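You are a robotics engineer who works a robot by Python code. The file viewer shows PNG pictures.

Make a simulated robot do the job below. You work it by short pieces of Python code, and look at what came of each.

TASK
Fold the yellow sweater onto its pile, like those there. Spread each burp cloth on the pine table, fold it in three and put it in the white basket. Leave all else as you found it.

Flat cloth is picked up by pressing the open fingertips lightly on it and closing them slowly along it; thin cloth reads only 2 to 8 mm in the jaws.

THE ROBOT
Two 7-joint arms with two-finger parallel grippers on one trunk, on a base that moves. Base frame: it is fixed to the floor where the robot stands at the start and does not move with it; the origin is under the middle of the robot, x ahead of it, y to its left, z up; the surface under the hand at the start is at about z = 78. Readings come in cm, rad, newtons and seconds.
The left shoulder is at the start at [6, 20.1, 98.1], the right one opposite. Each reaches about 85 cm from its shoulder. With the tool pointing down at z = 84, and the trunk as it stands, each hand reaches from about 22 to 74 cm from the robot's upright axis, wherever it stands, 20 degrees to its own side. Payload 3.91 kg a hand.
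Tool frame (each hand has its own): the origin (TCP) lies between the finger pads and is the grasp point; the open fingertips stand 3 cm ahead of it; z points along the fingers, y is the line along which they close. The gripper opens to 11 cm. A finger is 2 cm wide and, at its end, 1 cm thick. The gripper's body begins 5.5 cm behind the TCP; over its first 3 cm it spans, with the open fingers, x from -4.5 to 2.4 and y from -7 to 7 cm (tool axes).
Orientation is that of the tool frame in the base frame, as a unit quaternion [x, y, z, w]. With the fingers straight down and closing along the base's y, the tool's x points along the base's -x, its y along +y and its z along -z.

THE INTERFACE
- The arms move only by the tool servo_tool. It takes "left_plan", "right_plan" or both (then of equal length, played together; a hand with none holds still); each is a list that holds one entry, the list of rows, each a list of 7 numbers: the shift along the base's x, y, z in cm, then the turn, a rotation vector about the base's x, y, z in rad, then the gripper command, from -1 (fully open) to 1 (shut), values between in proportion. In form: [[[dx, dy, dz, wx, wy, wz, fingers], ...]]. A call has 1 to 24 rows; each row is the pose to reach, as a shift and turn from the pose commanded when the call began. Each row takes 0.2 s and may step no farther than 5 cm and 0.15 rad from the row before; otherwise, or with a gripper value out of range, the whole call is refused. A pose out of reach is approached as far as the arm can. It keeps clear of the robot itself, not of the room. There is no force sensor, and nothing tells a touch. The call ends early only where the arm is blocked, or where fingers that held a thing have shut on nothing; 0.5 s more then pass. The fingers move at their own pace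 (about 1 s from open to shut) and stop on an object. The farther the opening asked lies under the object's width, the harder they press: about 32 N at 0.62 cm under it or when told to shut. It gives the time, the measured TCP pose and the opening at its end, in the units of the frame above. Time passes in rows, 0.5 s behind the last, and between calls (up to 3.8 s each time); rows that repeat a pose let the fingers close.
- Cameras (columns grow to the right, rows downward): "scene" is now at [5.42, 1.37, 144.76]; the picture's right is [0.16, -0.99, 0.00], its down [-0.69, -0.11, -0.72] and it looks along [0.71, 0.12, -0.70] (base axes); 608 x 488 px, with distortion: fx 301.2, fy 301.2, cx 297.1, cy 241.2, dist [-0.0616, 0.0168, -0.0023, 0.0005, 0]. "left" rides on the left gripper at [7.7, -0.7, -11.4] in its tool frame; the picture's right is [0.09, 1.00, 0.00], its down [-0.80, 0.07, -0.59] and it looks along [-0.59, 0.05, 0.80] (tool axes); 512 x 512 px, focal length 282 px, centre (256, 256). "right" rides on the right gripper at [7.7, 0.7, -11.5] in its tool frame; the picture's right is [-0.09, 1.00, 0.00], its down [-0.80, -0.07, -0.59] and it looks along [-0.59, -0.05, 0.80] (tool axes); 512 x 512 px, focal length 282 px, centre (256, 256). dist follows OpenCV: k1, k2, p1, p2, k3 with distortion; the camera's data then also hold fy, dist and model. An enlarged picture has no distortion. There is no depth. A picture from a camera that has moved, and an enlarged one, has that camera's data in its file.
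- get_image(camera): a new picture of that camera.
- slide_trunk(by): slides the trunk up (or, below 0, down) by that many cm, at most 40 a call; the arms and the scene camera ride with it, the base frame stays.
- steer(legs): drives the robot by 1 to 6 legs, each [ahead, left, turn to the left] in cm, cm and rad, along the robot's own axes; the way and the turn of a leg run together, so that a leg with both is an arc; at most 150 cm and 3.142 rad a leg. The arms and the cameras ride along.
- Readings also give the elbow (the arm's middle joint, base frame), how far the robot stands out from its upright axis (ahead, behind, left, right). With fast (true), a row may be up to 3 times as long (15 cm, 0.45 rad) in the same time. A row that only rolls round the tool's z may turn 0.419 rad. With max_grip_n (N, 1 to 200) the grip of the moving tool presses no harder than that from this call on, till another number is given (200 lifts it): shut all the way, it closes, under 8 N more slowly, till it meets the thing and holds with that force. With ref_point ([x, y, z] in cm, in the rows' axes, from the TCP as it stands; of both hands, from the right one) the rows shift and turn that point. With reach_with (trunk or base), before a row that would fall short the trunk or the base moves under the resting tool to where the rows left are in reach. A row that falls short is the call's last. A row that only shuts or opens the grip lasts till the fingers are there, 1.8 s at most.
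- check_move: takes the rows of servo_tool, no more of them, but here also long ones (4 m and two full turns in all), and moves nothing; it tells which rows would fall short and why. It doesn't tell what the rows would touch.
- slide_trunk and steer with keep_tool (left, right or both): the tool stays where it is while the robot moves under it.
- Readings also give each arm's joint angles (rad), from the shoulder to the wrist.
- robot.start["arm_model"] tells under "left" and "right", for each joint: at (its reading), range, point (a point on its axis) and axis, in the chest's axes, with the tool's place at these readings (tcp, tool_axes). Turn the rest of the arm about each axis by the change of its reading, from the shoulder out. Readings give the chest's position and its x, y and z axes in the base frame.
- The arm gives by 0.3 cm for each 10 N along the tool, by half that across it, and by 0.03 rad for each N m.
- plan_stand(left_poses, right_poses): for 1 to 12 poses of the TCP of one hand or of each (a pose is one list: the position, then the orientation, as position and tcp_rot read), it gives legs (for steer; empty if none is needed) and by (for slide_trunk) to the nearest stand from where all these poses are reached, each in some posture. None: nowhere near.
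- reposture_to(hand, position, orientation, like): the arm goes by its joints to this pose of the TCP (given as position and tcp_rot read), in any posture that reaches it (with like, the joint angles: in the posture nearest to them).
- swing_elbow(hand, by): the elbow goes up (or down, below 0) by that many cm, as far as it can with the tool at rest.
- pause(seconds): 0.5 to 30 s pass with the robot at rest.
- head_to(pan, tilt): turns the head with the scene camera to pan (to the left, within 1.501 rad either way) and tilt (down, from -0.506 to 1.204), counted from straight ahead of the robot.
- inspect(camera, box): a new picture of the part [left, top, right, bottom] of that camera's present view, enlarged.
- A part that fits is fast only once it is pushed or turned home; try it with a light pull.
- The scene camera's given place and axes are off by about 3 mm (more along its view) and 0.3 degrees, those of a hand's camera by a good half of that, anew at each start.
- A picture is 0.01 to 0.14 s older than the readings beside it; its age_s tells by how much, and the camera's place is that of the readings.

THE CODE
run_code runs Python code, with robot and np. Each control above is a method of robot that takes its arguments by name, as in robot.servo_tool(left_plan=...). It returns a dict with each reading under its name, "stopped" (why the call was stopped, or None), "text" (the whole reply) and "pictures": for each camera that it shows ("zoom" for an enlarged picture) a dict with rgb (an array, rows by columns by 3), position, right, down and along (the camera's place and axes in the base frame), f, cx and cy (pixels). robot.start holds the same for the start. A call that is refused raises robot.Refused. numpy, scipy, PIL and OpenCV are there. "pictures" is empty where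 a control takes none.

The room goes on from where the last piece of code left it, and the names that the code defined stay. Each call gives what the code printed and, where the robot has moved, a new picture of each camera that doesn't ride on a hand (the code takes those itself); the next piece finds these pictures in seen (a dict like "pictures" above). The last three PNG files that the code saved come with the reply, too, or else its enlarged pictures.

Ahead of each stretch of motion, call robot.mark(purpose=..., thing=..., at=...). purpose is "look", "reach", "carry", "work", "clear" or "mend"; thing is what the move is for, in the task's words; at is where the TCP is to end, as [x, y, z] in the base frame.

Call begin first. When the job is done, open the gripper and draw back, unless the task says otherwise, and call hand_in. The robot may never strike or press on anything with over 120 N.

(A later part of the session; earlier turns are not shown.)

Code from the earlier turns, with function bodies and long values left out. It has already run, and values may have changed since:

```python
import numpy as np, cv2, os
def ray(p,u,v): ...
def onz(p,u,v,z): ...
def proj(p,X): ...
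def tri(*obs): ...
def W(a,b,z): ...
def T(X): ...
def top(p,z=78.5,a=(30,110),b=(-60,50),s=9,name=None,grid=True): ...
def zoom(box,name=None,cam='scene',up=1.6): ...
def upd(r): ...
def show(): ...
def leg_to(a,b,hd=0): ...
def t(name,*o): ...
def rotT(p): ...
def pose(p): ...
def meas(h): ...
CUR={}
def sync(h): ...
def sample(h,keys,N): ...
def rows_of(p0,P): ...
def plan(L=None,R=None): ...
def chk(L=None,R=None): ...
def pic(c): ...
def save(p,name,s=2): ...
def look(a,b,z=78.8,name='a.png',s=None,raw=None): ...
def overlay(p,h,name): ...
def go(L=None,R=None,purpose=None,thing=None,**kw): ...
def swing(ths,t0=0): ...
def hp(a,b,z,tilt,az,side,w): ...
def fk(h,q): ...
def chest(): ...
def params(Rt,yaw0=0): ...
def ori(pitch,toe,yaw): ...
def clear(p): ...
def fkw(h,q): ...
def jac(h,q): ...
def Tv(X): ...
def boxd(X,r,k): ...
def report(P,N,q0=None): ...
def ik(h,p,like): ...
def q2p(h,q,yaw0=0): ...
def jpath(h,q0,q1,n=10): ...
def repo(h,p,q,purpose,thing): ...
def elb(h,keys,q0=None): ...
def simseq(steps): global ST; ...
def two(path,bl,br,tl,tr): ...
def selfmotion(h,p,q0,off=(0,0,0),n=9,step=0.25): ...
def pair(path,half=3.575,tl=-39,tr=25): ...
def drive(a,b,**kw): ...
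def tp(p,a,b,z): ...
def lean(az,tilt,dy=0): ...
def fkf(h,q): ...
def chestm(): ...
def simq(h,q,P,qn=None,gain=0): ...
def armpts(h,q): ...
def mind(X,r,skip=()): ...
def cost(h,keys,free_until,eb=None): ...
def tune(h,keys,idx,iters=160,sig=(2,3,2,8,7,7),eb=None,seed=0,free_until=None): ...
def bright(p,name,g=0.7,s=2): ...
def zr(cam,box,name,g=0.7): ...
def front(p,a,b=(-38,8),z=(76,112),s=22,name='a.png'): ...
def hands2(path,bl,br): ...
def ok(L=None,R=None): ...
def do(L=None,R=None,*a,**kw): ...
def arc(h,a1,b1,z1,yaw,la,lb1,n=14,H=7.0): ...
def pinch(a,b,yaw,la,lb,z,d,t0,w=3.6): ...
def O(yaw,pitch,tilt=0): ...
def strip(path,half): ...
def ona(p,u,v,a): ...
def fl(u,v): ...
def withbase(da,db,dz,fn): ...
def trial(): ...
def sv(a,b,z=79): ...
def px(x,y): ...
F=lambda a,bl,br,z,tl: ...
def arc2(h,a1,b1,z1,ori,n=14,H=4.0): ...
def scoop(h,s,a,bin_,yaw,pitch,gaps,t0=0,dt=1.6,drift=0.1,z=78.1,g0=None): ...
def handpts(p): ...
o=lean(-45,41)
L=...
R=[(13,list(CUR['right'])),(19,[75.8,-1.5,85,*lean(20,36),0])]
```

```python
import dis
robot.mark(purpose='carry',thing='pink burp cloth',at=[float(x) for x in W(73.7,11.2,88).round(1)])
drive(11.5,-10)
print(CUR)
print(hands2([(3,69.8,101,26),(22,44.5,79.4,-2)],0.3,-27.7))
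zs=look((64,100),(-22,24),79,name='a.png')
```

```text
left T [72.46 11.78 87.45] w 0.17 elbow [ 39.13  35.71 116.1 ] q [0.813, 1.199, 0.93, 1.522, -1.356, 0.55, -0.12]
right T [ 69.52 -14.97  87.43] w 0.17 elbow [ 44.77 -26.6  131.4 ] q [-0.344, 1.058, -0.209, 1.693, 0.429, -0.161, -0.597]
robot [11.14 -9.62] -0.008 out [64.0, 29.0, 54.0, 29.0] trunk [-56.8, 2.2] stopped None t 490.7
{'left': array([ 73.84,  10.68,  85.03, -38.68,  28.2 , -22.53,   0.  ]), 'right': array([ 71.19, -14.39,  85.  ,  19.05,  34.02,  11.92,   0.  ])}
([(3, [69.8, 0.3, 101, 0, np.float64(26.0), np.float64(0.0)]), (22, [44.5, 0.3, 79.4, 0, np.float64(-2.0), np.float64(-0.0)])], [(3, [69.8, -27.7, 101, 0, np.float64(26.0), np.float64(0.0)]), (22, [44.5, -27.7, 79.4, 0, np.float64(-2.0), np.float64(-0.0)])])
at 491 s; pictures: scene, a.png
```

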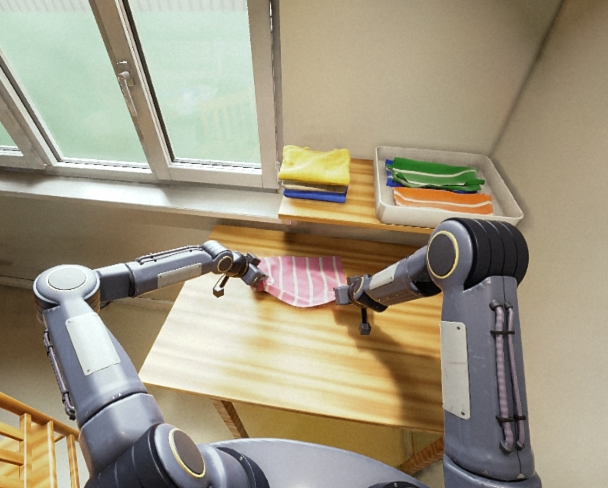

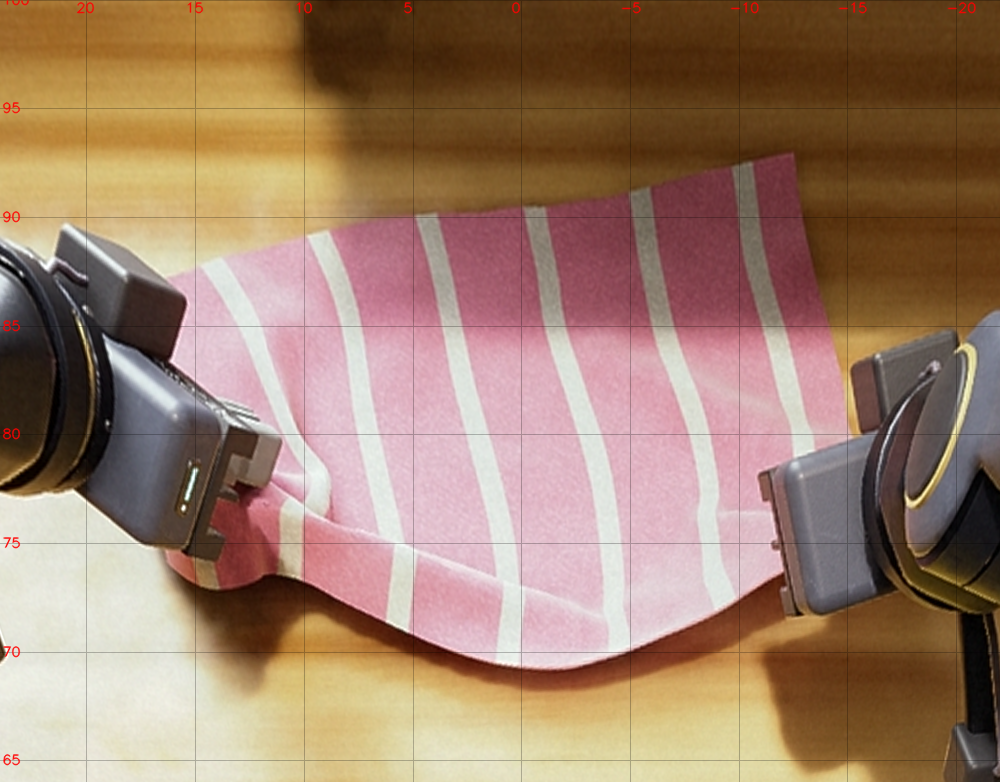

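```python
L=[(4,[72.5,4,89,*lean(-33,30),0]),(9,[69,-0.6,90.5,*lean(-28,24),0]),(13,[64.5,-0.6,89.5,*lean(-25,17),0])]
R=[(4,[70,-22.2,89,*lean(14,30),0]),(9,[66.7,-28.2,90.5,*lean(8,24),0]),(13,[62.2,-28.2,89.5,*lean(5,17),0])]
do(L,R,'work','pink burp cloth')
zl=zr('left',[100,40,412,352],'l.png')
zrr=zr('right',[100,40,412,352],'r.png')
zs=look((55,92),(-36,10),80,name='a.png')
```

```text
left 13 rows; hand: {} arm: {} end elb [ 44.  26. 126.] q [ 0.38  1.    0.79  1.75 -1.42  0.87  0.71] lim {} dq 0.13
  right 13 rows; hand: {} arm: {} end elb [ 39. -26. 138.] q [-0.53  0.83 -0.66  1.88  0.46  0.29 -0.46] lim {} dq 0.07
  left at [ 64.53  -0.61  89.52 -24.94  15.24  -7.13   0.17] err [ 0.03 -0.01  0.02  0.06 -0.16  0.05] elb [ 44.  26. 126.]
  right at [ 62.25 -28.12  89.46   5.2   17.13   1.41   0.17] err [ 0.05  0.08 -0.04  0.2   0.2  -0.07] elb [ 38. -26. 138.]
at 494 s; pictures: scene, l.png, r.png, a.png
```

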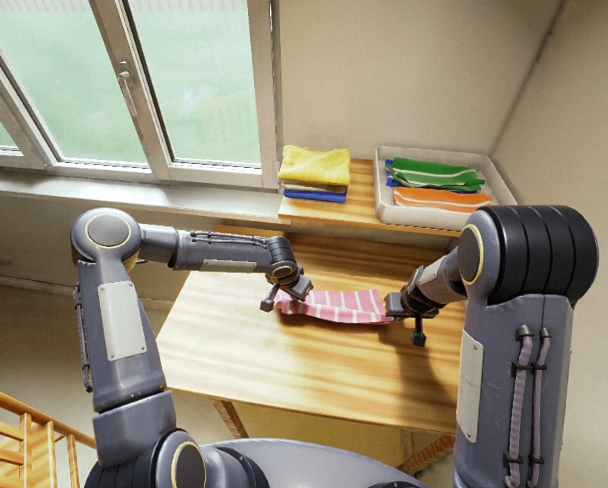

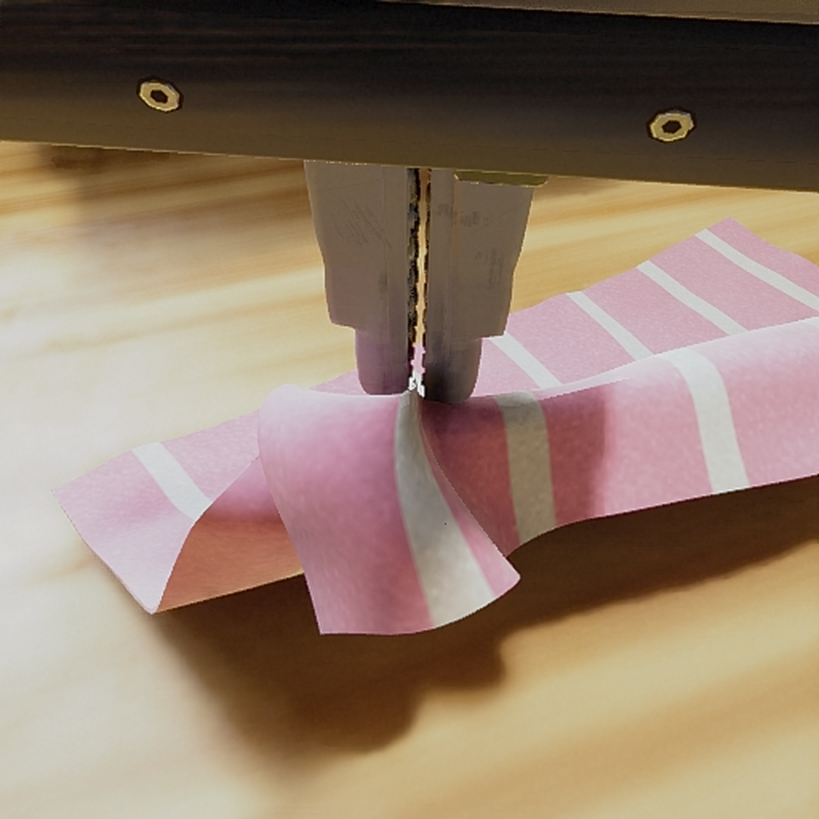

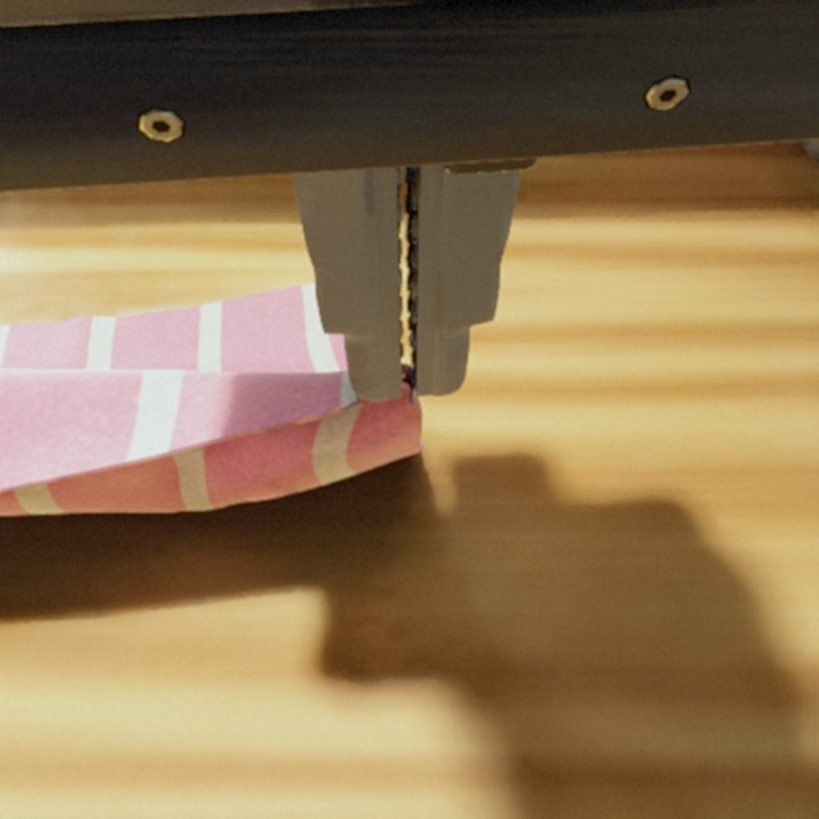

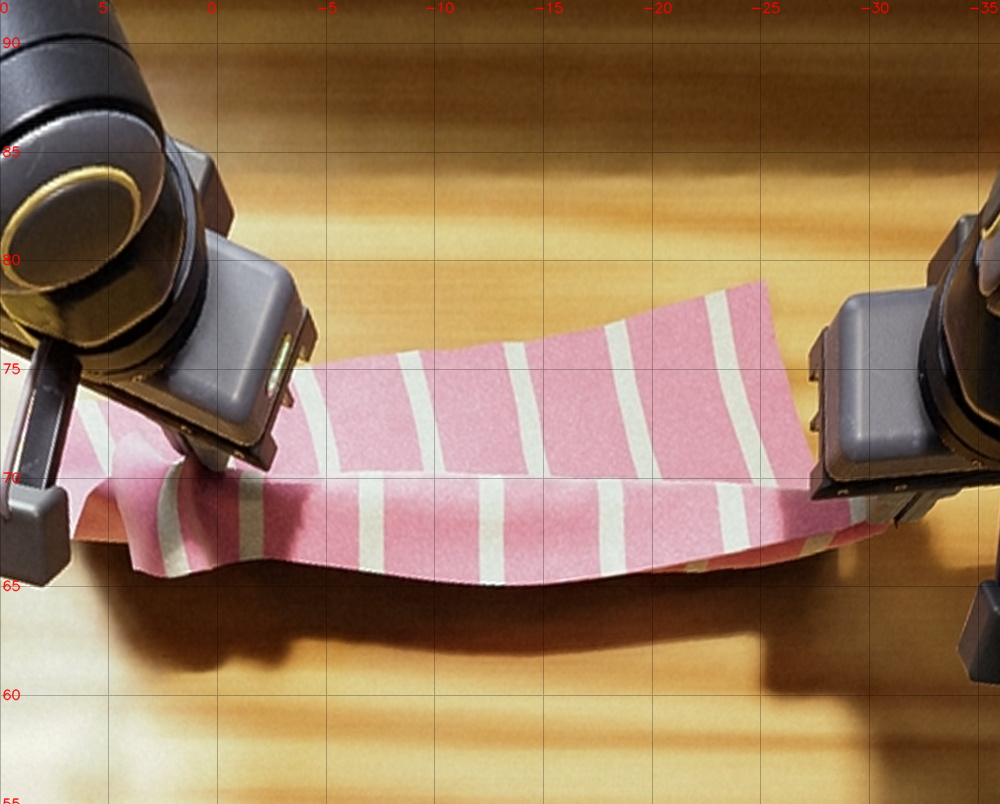

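```python
L=[(5,[56,-0.6,86.3,*lean(-25,7),0]),(9,[49.6,-0.6,84.2,*lean(-25,-1),0]),(11,[49.4,-0.6,82.8,*lean(-25,-2),0]),(15,[52,-0.6,79.3,*lean(-25,-2),0])]
R=[(5,[52.3,-28.2,85.3,*lean(5,7),0]),(9,[45.6,-28.2,82.4,*lean(5,-1),0]),(11,[45.2,-28.2,81.3,*lean(5,-2),0]),(15,[46.3,-28.2,79.3,*lean(5,-2),0])]
do(L,R,'work','pink burp cloth')
zl=zr('left',[100,40,412,352],'l.png')
zrr=zr('right',[100,40,412,352],'r.png')
zs=look((38,76),(-36,10),78.5,name='a.png')
```

```text
left 15 rows; hand: {'table': 1.3} arm: {} end elb [ 47.  23. 121.] q [ 0.31  1.17  0.63  1.88 -1.43  0.95  0.89] lim {} dq 0.04
  right 15 rows; hand: {'table': 1.3} arm: {} end elb [ 43. -26. 134.] q [-0.41  0.99 -0.52  2.13  0.47  0.18 -0.46] lim {} dq 0.05
  left at [ 52.    -0.61  79.31 -25.2   -1.82   0.7    0.17] err [ 0.   -0.01  0.01 -0.2  -0.01 -0.15] elb [ 47.  24. 121.]
  right at [ 46.27 -28.16  79.3    5.08  -1.82   0.18   0.17] err [-0.03  0.04  0.    0.08  0.17  0.36] elb [ 43. -26. 134.]
at 498 s; pictures: scene, l.png, r.png, a.png
```

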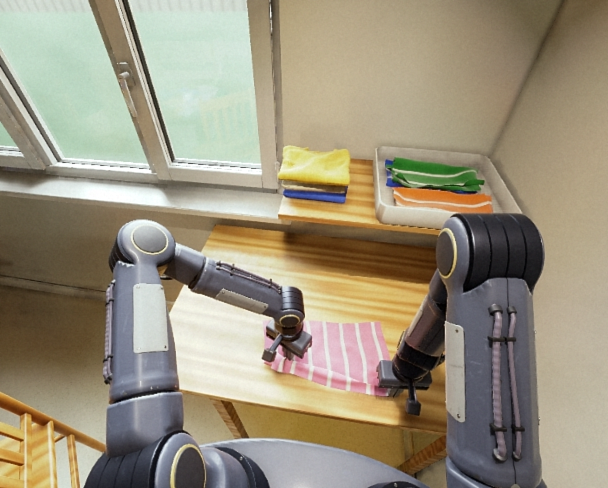

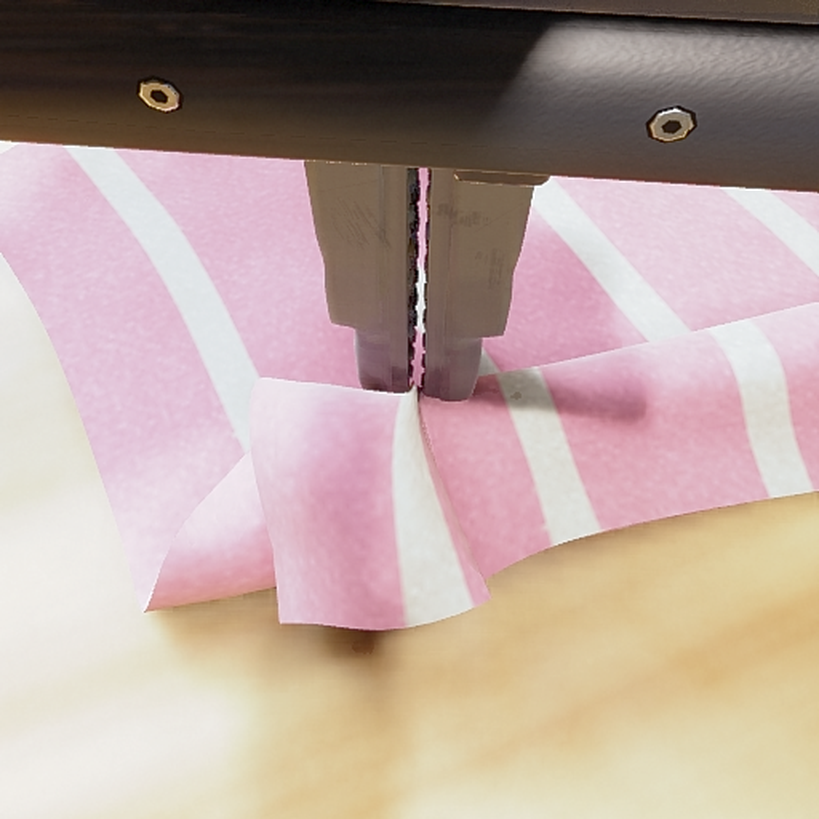

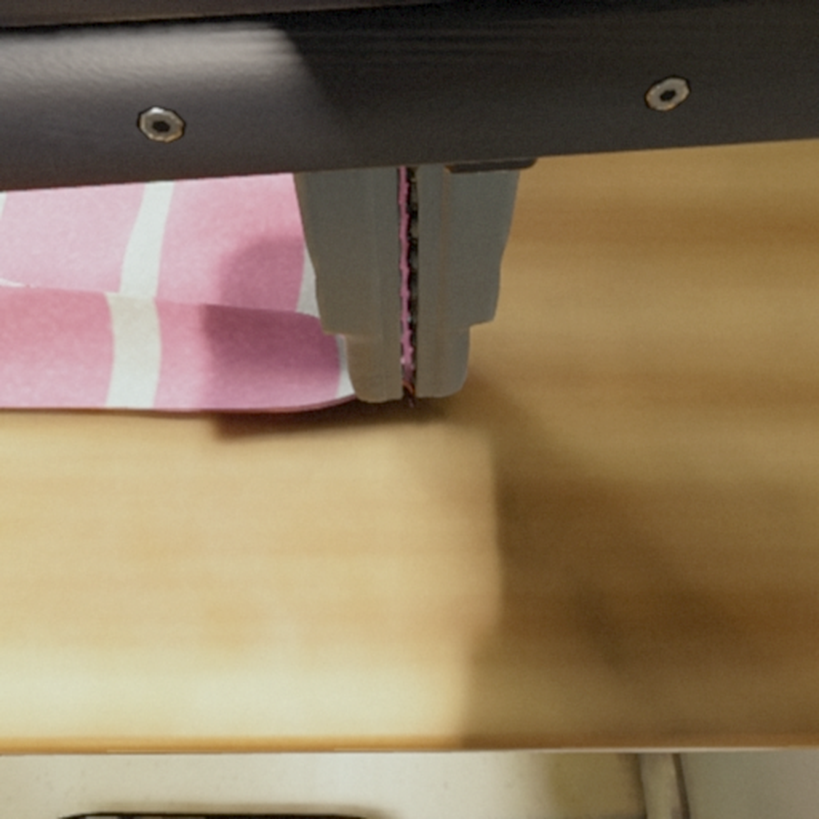

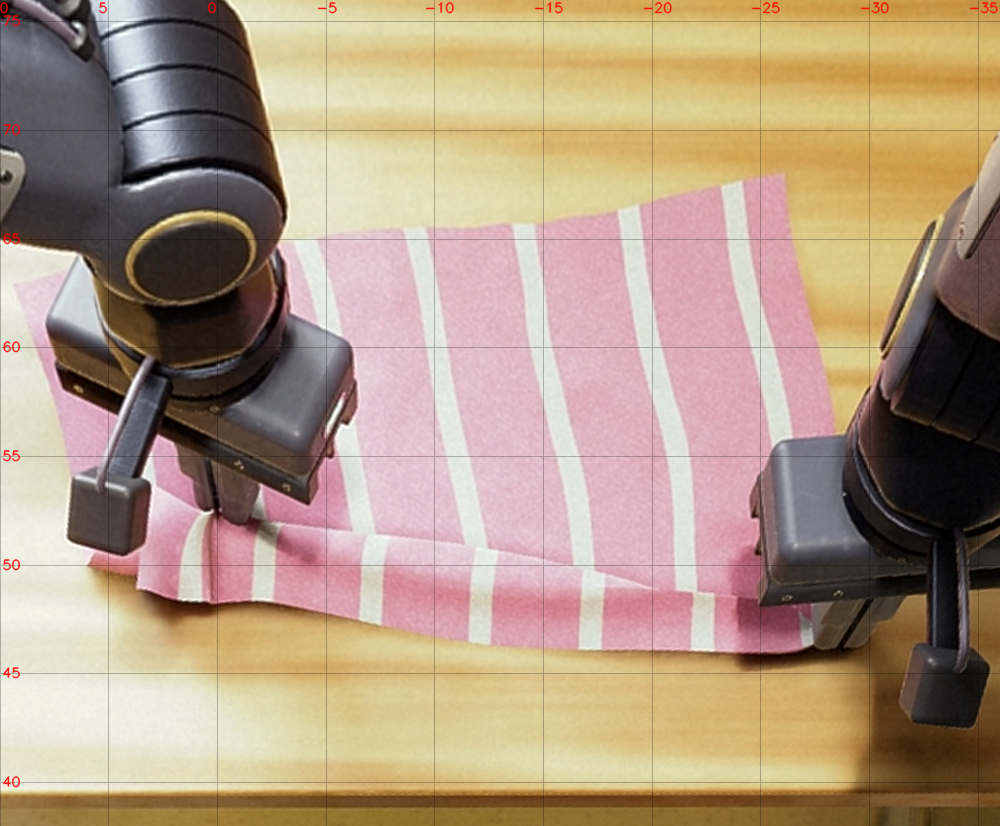

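```python
L=[(12,[43.2,-0.4,79.25,*lean(-25,-4),0])]
R=[(12,[44.0,-28.4,79.2,*lean(5,-2),0])]
do(L,R,'work','pink burp cloth')
zl=zr('left',[100,40,412,352],'l.png')
zs=look((34,72),(-36,12),78.5,name='a.png')
```

```text
left 12 rows; hand: {'table': 1.2} arm: {} end elb [ 47.  23. 122.] q [ 0.29  1.16  0.6   2.14 -1.57  0.92  1.18] lim {} dq 0.03
  right 12 rows; hand: {'table': 1.2} arm: {} end elb [ 43. -27. 134.] q [-0.37  0.97 -0.48  2.2   0.44  0.09 -0.45] lim {} dq 0.01
  left at [ 43.2   -0.42  79.28 -25.2   -3.38   1.42   0.17] err [-0.   -0.02  0.03 -0.2   0.24 -0.28] elb [ 47.  23. 122.]
  right at [ 44.03 -28.33  79.22   5.08  -1.82   0.18   0.17] err [0.03 0.07 0.02 0.08 0.17 0.36] elb [ 43. -28. 134.]
at 501 s; pictures: scene, l.png, a.png
```

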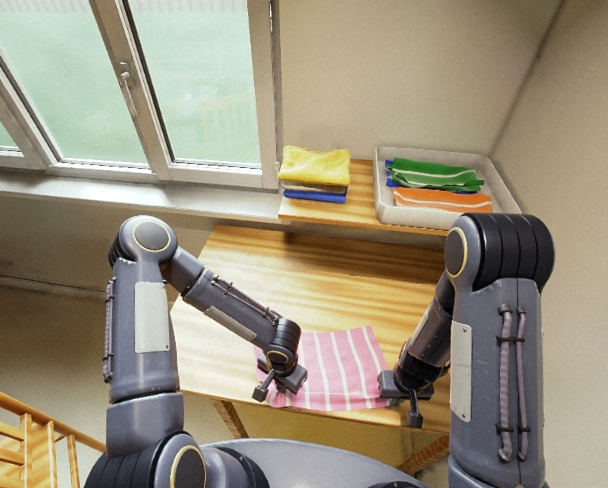

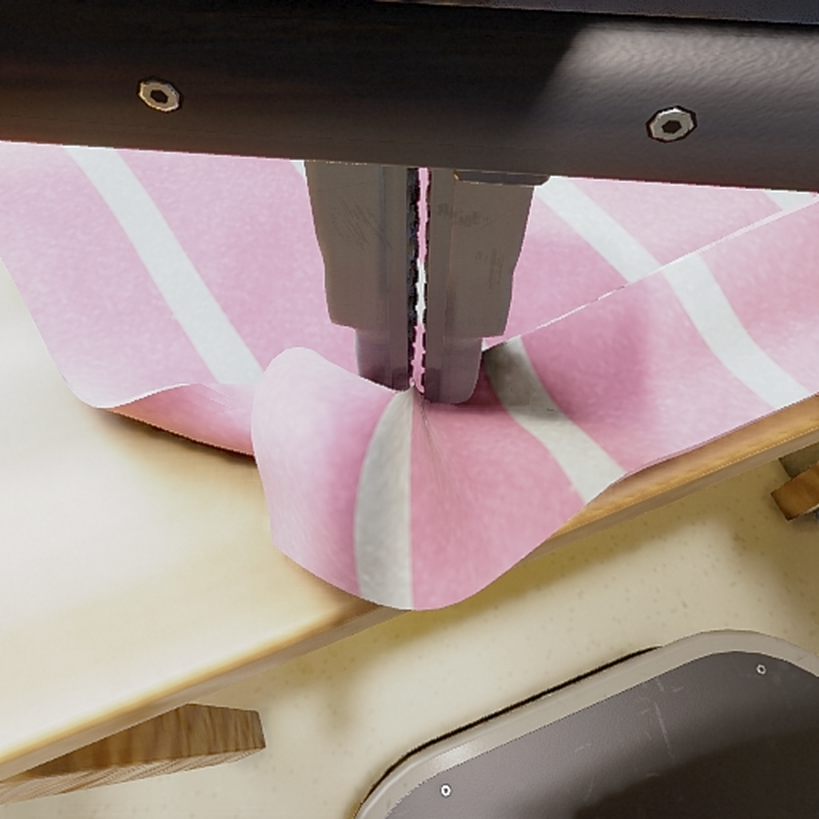

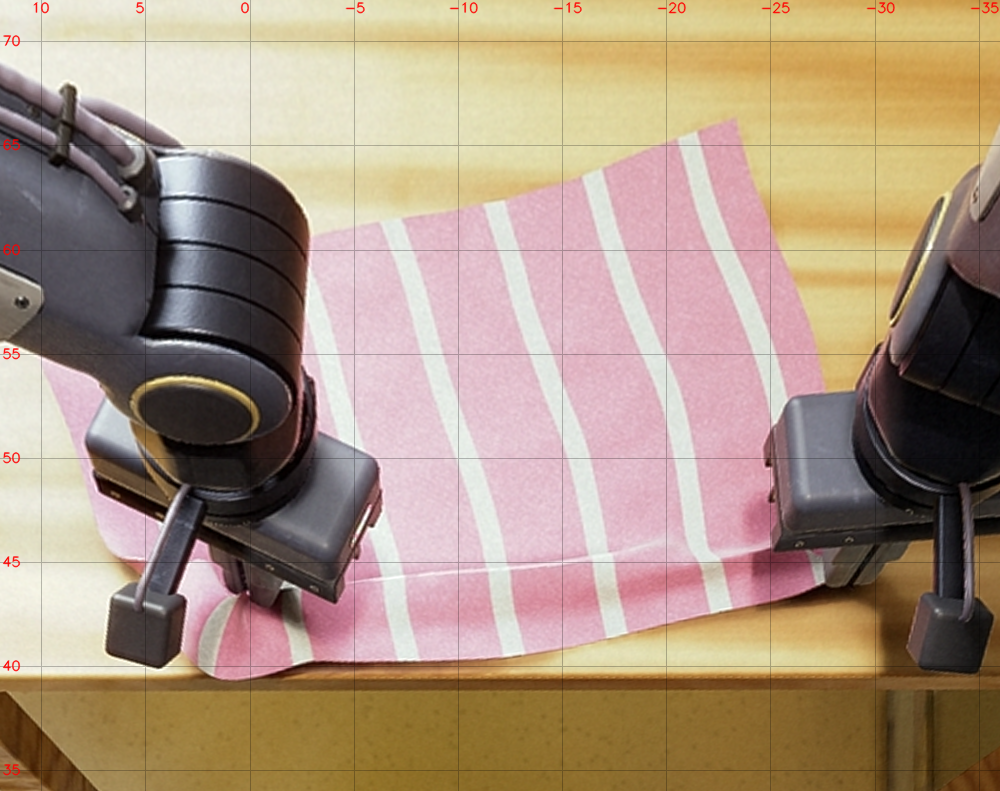

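```python
o=lean(-25,-4)
L=[(3,[43.2,-0.4,79.3,*o,2.8]),(4,[43.2,-0.4,79.6,*o,2.8]),(7,[44.5,0.5,83,*lean(-20,0),3.2]),(13,[53,8,82.6,5,6,0,3.6])]
do(L,None,'reach','pink burp cloth')
zl=zr('left',[60,0,452,392],'l.png')
zs=look((32,72),(-36,16),78.4,name='a.png')
```

```text
left 13 rows; hand: {'table': 1.2} arm: {} end elb [ 41.  30. 127.] q [ 0.51  0.94  0.62  2.05 -1.53  0.81  1.34] lim {} dq 0.05
  left at [53.02  7.98 82.61  5.1   5.99 -0.03  3.46] err [ 0.02 -0.02  0.01  0.1  -0.01 -0.03] elb [ 41.  30. 127.]
at 504 s; pictures: scene, l.png, a.png
```

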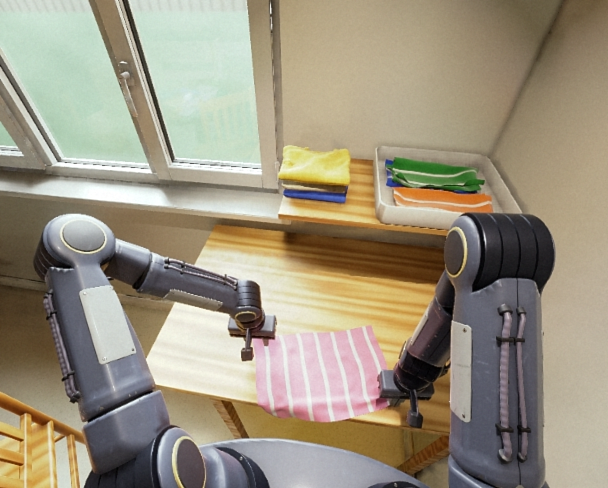

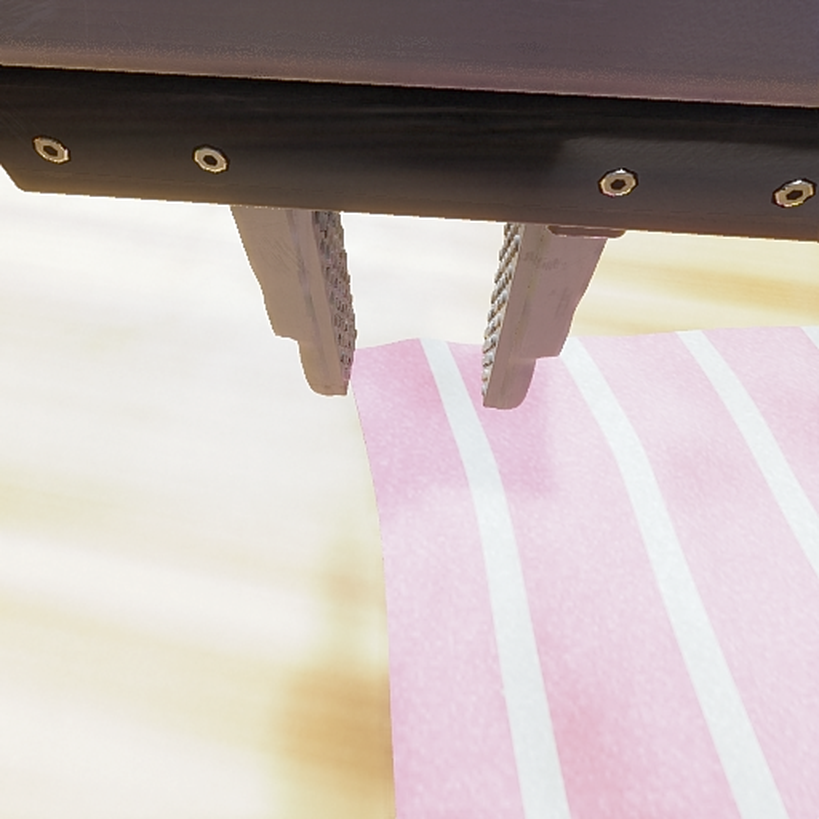

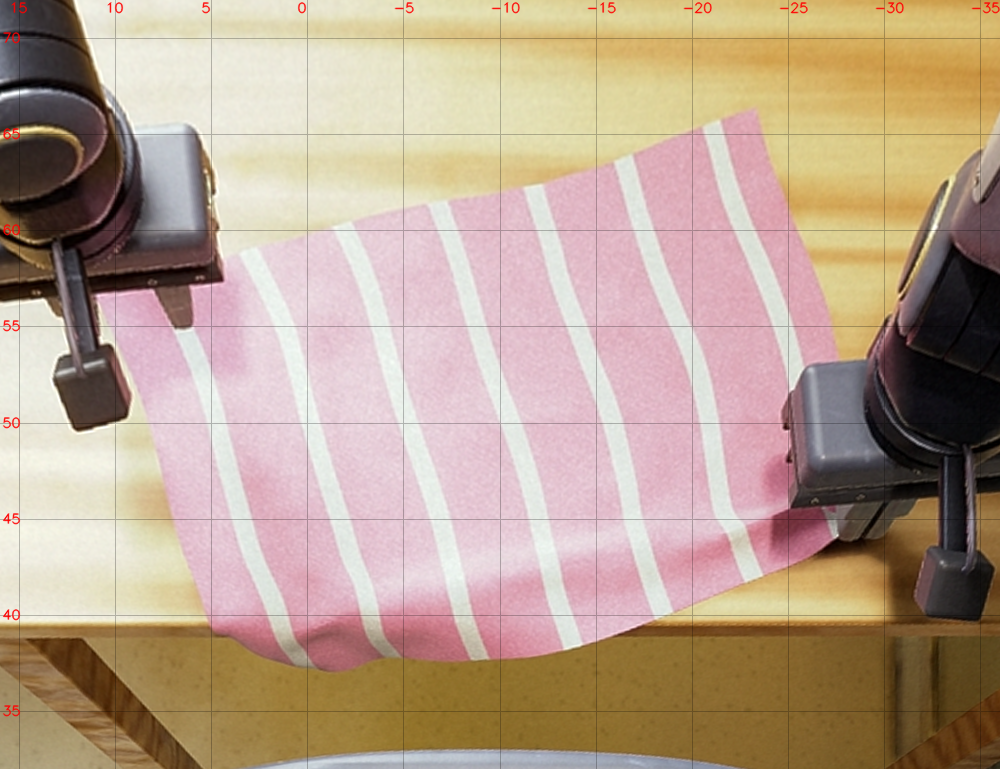

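```python
print(T(onz(zl,*fl(352,350),78.25)),T(onz(zl,*fl(430,340),78.25)))
piv=np.array([44,-28.4]); p0=np.array([55.2,6.8])
def rot(p,d):
    c,s=np.cos(np.radians(d)),np.sin(np.radians(d)); v=p-piv
    return piv+np.array([c*v[0]-s*v[1],s*v[0]+c*v[1]])
L=[(3,[*p0,79.3,14,7*np.cos(np.radians(14)),7*np.sin(np.radians(14)),3.4]),(5,[*p0,78.08,14,6.8,1.7,3.4])]
for i,d in enumerate([-4,-8,-12,-16.5]):
    y=14+d
    L.append((8+3*i,[*(rot(p0,d)+[0,0.1*(i+1)]),78.08,y,7*np.cos(np.radians(y)),7*np.sin(np.radians(y)),3.4]))
do(L,None,'work','pink burp cloth')
zl=zr('left',[60,0,452,392],'l.png')
zs=look((32,72),(-36,16),78.4,name='a.png')
```

```text
[56.56 10.63 78.25] [57.57  7.85 78.25]
  left 17 rows; hand: {'table': -0.0} arm: {} end elb [ 47.  24. 119.] q [ 0.35  1.24  0.62  1.55 -1.45  0.9   1.01] lim {} dq 0.09
  left at [64.73  2.54 78.26 -2.45  6.82 -0.21  3.46] err [-0.01 -0.02  0.18  0.05 -0.17  0.09] elb [ 47.  24. 119.]
at 508 s; pictures: scene, l.png, a.png
```

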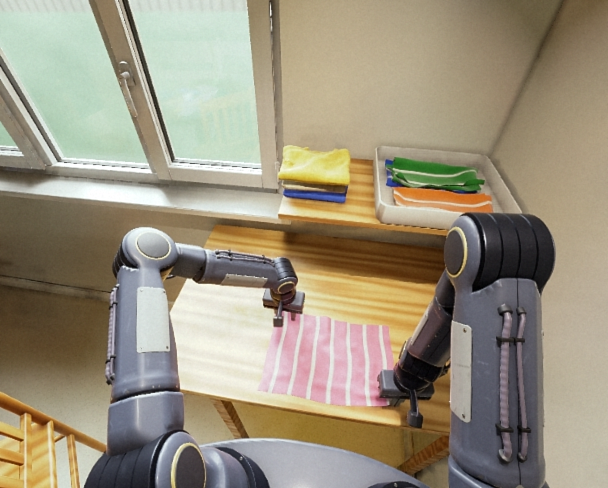

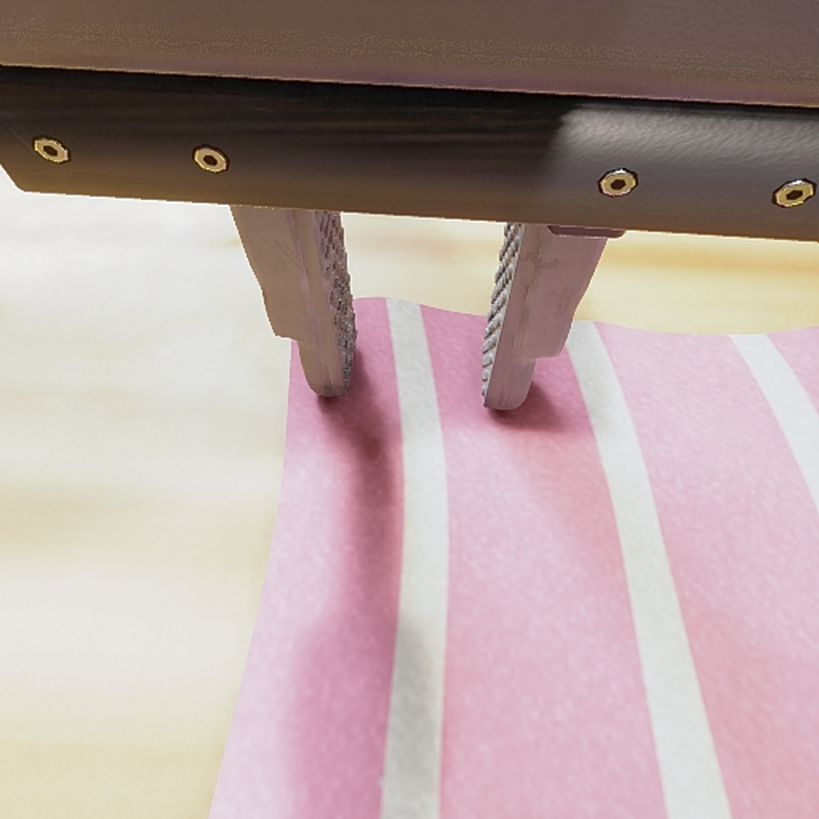

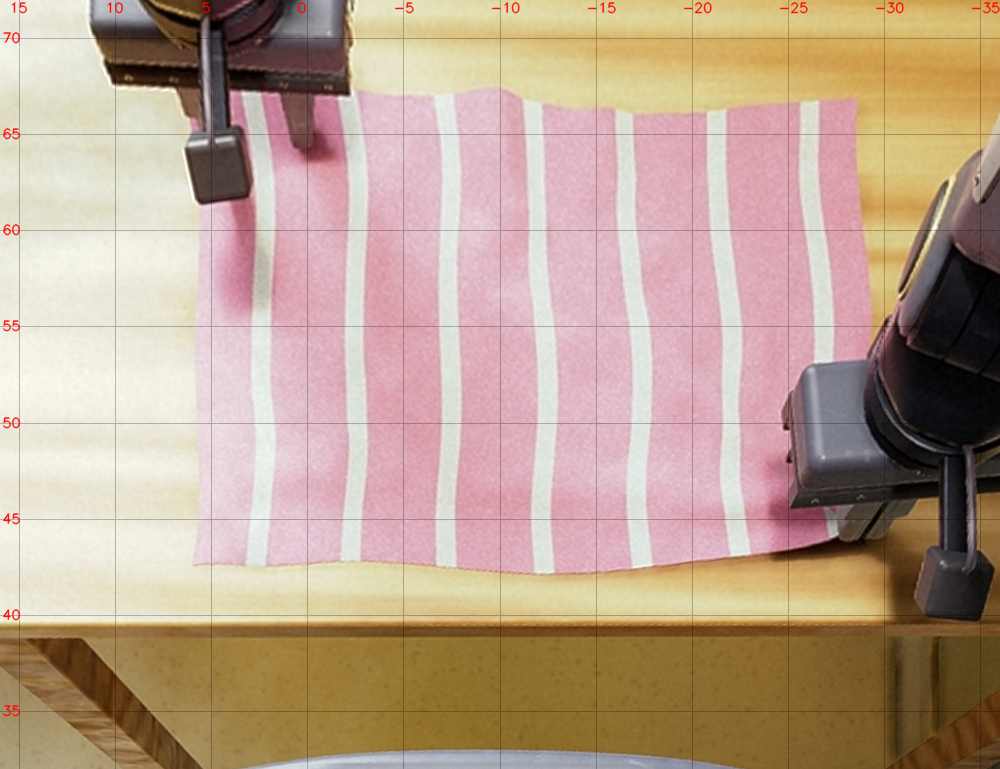

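```python
L=[(3,[64.7,2.0,81.5,-2.5,7,0,3.4]),(10,[64.3,-20,83,-2,8,0,3.6]),(14,[64.2,-27.8,82.3,-2,8,0,3.6])]
R=[(1,[44.0,-28.4,79.0,*lean(5,-2),0]),(4,[43.9,-28.7,79.0,*lean(5,-2),2.4]),(9,[43.2,-32.5,79.0,2,0,0,2.4]),(11,[43.4,-32.3,81,0,0,0.3,3.0]),(14,[44,-29.5,82.3,0,0,0.6,3.6])]
do(L,R,'reach','pink burp cloth')
zl=zr('left',[60,0,452,392],'l.png')
zrr=zr('right',[60,0,452,392],'r.png')
zs=look((36,72),(-36,12),78.3,name='a.png')
```

```text
left 14 rows; hand: {'table': 1.1} arm: {} end elb [ 49.  -1. 116.] q [-0.34  1.59  0.74  0.92 -1.31  1.19  1.17] lim {} dq 0.09
  right 14 rows; hand: {'table': 1.0} arm: {} end elb [ 40. -28. 137.] q [-0.4   0.85 -0.54  2.26  0.45  0.13 -0.43] lim {} dq 0.06
  hands apart 2.1 arms 2.1
  left at [ 64.22 -27.9   82.28  -2.09   7.67   0.02   3.46] err [ 0.02 -0.1  -0.02 -0.09 -0.33  0.02] elb [ 49.  -1. 116.]
  right at [ 43.94 -29.44  82.21   0.2    0.     0.81   3.67] err [-0.06  0.06 -0.09  0.2   0.    0.21] elb [ 40. -29. 137.]
at 512 s; pictures: scene, l.png, r.png, a.png
```

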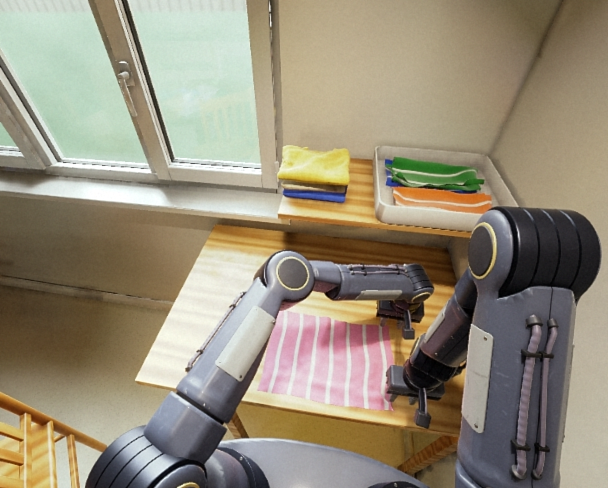

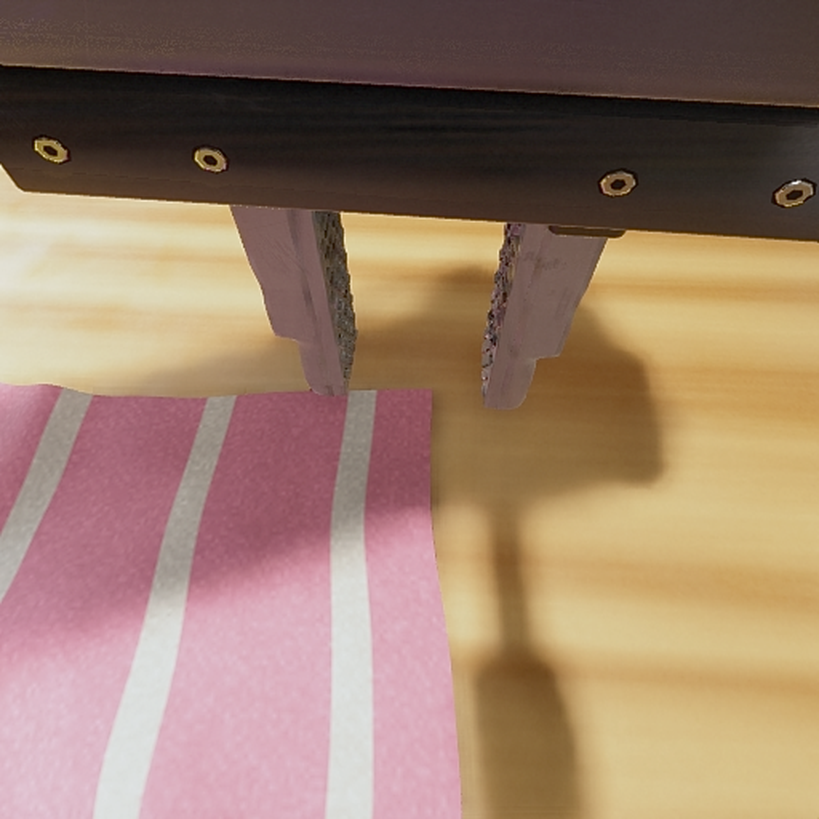

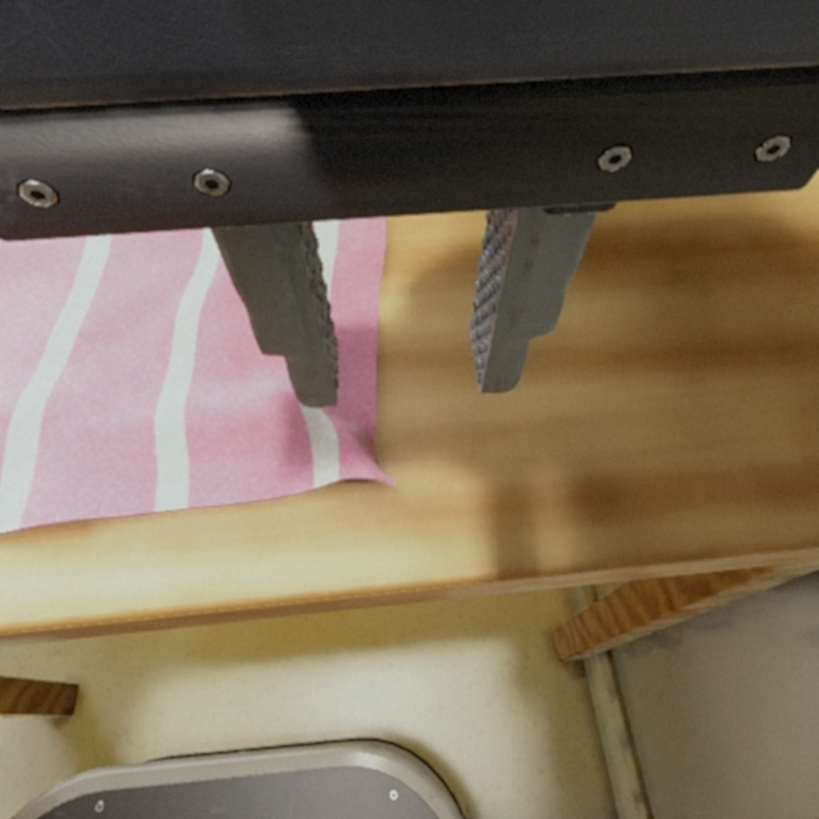

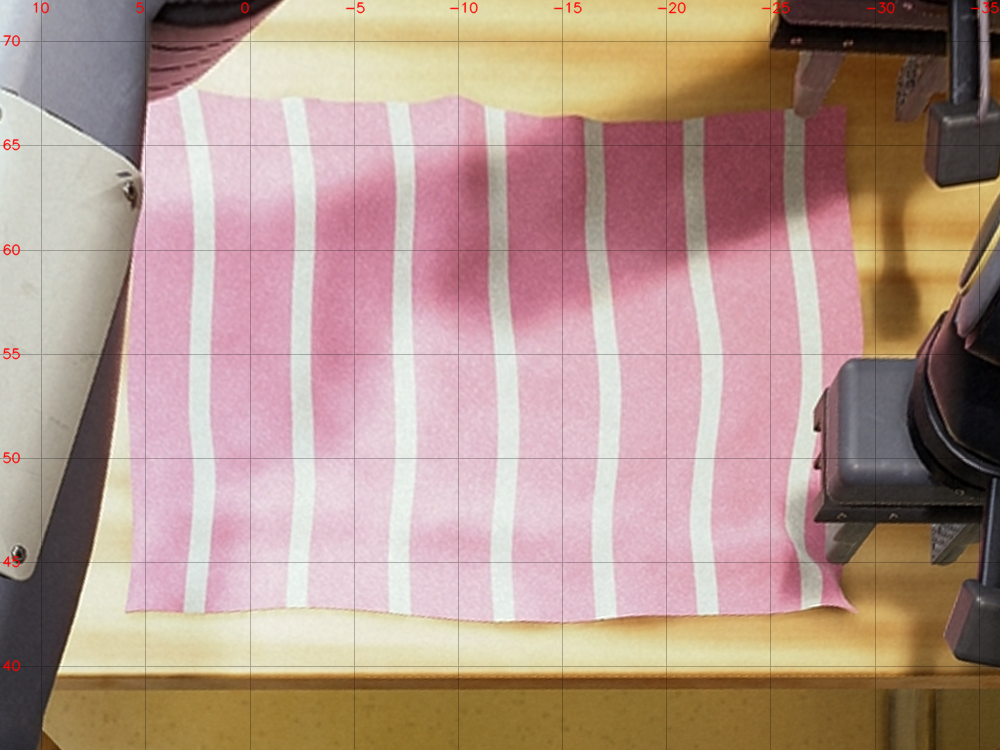

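```python
print('L',[T(onz(zl,*fl(u,v),78.25)).round(2) for u,v in [(431,390),(431,450),(432,510),(460,800),(362,392),(220,397),(78,391)]])
print('R',[T(onz(zrr,*fl(u,v),78.25)).round(2) for u,v in [(396,485),(372,452),(377,380),(385,230),(325,485),(172,510),(10,532)]])
print(arc('left',64,-9.5,79.3,0,8,-12,H=4.5))
```

```text
L [array([ 66.49, -28.58,  78.25]), array([ 64.21, -28.64,  78.25]), array([ 62.26, -28.72,  78.25]), array([ 55.79, -29.49,  78.25]), array([ 66.27, -26.2 ,  78.25]), array([ 65.79, -21.35,  78.25]), array([ 65.75, -16.4 ,  78.25])]
R [array([ 42.06, -28.81,  78.25]), array([ 43.17, -28.12,  78.25]), array([ 45.71, -28.41,  78.25]), array([ 52.56, -29.11,  78.25]), array([ 42.25, -26.61,  78.25]), array([ 41.91, -21.98,  78.25]), array([ 41.69, -17.24,  78.25])]
[(2.8000000000000003, [np.float64(64.17999999999999), np.float64(-25.970000000000002), np.float64(84.25000000000001), 0, 8, np.float64(-2.4000000000000004), 0]), (5.6000000000000005, [np.float64(64.13399999999999), np.float64(-21.761000000000003), np.float64(85.45), 0, 8, np.float64(-4.800000000000001), 0]), (8.4, [np.float64(64.076), np.float64(-16.454), np.float64(84.715), 0, 8, np.float64(-7.199999999999999), 0]), (11.200000000000001, [np.float64(64.024), np.float64(-11.696000000000002), np.float64(82.13499999999999), 0, 8, np.float64(-9.600000000000001), 0]), (14, [np.float64(64.0), np.float64(-9.5), np.float64(79.3), 0, 8, np.float64(-12.0), 0])]
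at 512 s; pictures: none, as the robot has not moved
```

```python
L=pinch(64.5,-27.65,0,8,0.6,78.1,(0,1.2),3)
R=pinch(44.1,-27.4,0,0,0.6,77.97,(0,1.2),3)
L.append((16,[64.5,-26.2,80.5,0,8,0,0])); R.append((16,[44.1,-26.0,80.5,0,0,0,0]))
do(L,R,'work','pink burp cloth')
zl=zr('left',[150,110,350,310],'l.png')
zrr=zr('right',[150,110,350,310],'r.png')
```

```text
left 16 rows; hand: {'table': -0.1} arm: {} end elb [ 50.   0. 115.] q [-0.3   1.59  0.7   0.96 -1.31  1.14  1.21] lim {} dq 0.02
  right 16 rows; hand: {'table': -0.1} arm: {} end elb [ 42. -25. 135.] q [-0.48  0.95 -0.48  2.23  0.52  0.09 -0.35] lim {} dq 0.05
  hands apart 2.3 arms 2.3
  left at [ 64.47 -26.23  80.52   0.     7.75  -0.09   0.17] err [-0.03 -0.03  0.02  0.   -0.25 -0.09] elb [ 50.   0. 115.]
  right at [ 44.07 -25.92  80.47   0.08  -0.06   0.36   0.28] err [-0.03  0.08 -0.03  0.08 -0.06  0.36] elb [ 42. -25. 135.]
at 517 s; pictures: scene, l.png, r.png
```

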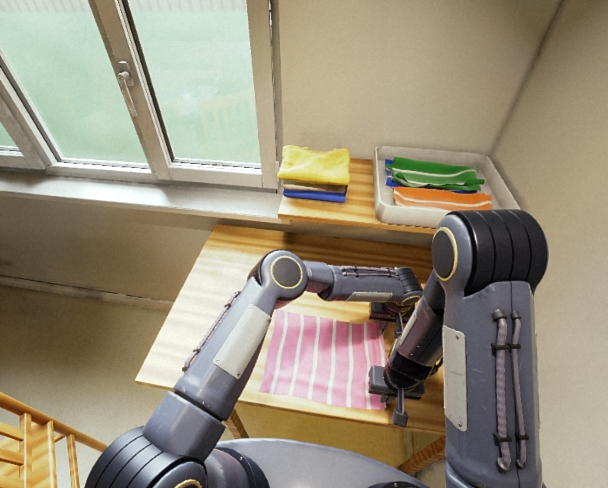

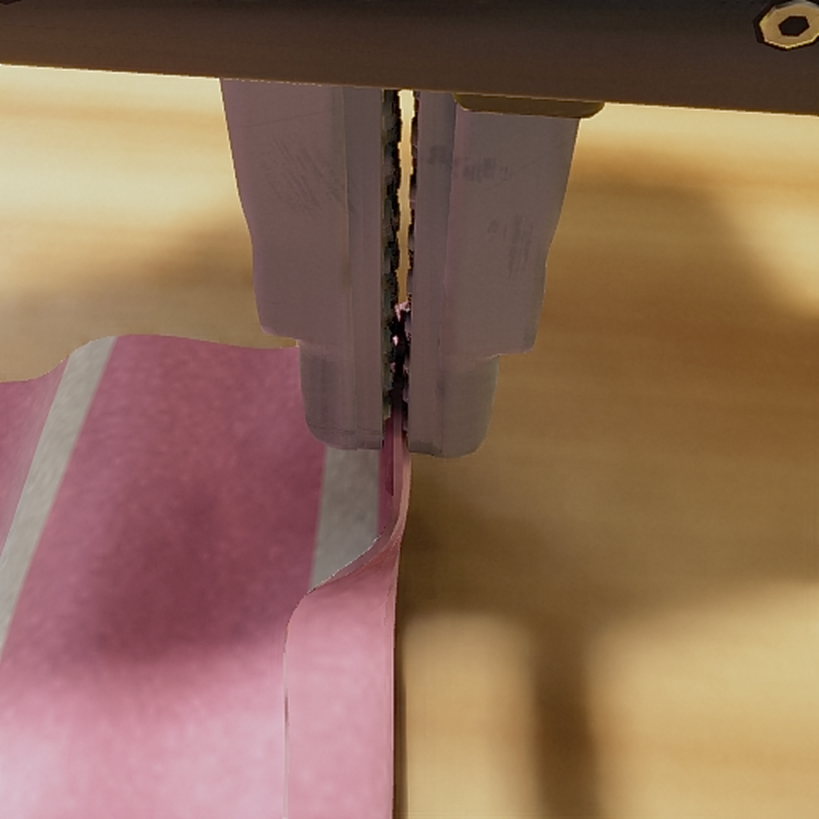

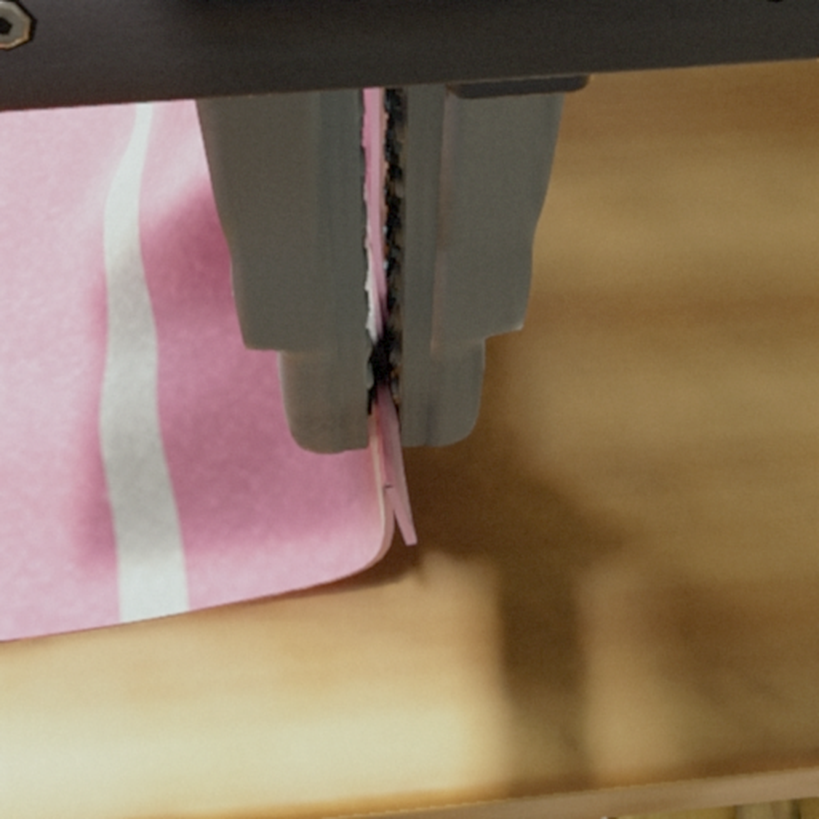

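```python
L=arc('left',64.7,-9.4,79.3,0,8,-12,H=4.5)
R=arc('right',44.3,-9.4,79.3,0,0,-12,H=4.5)
do(L,R,'work','pink burp cloth')
zl=zr('left',[60,0,452,392],'l.png')
zrr=zr('right',[60,0,452,392],'r.png')
zs=look((36,72),(-30,12),78.5,name='a.png')
```

```text
left 14 rows; hand: {'table': 1.0} arm: {} end elb [ 49.  20. 117.] q [ 0.23  1.33  0.69  1.5  -1.4   0.81  1.14] lim {} dq 0.06
  right 14 rows; hand: {'table': 1.1} arm: {} end elb [ 28.  -3. 129.] q [-1.23  1.38 -0.67  1.87  0.64  0.55  0.26] lim {} dq 0.09
  hands apart 2.8 arms 2.8
  left at [ 64.67  -9.37  79.31   0.1    8.12 -12.1    0.17] err [-0.03  0.03  0.01  0.1   0.12 -0.1 ] elb [ 49.  20. 117.]
  right at [ 44.29  -9.36  79.32   0.05   0.12 -11.97   0.28] err [-0.01  0.04  0.02  0.05  0.12  0.03] elb [ 28.  -3. 129.]
at 521 s; pictures: scene, l.png, r.png, a.png
```

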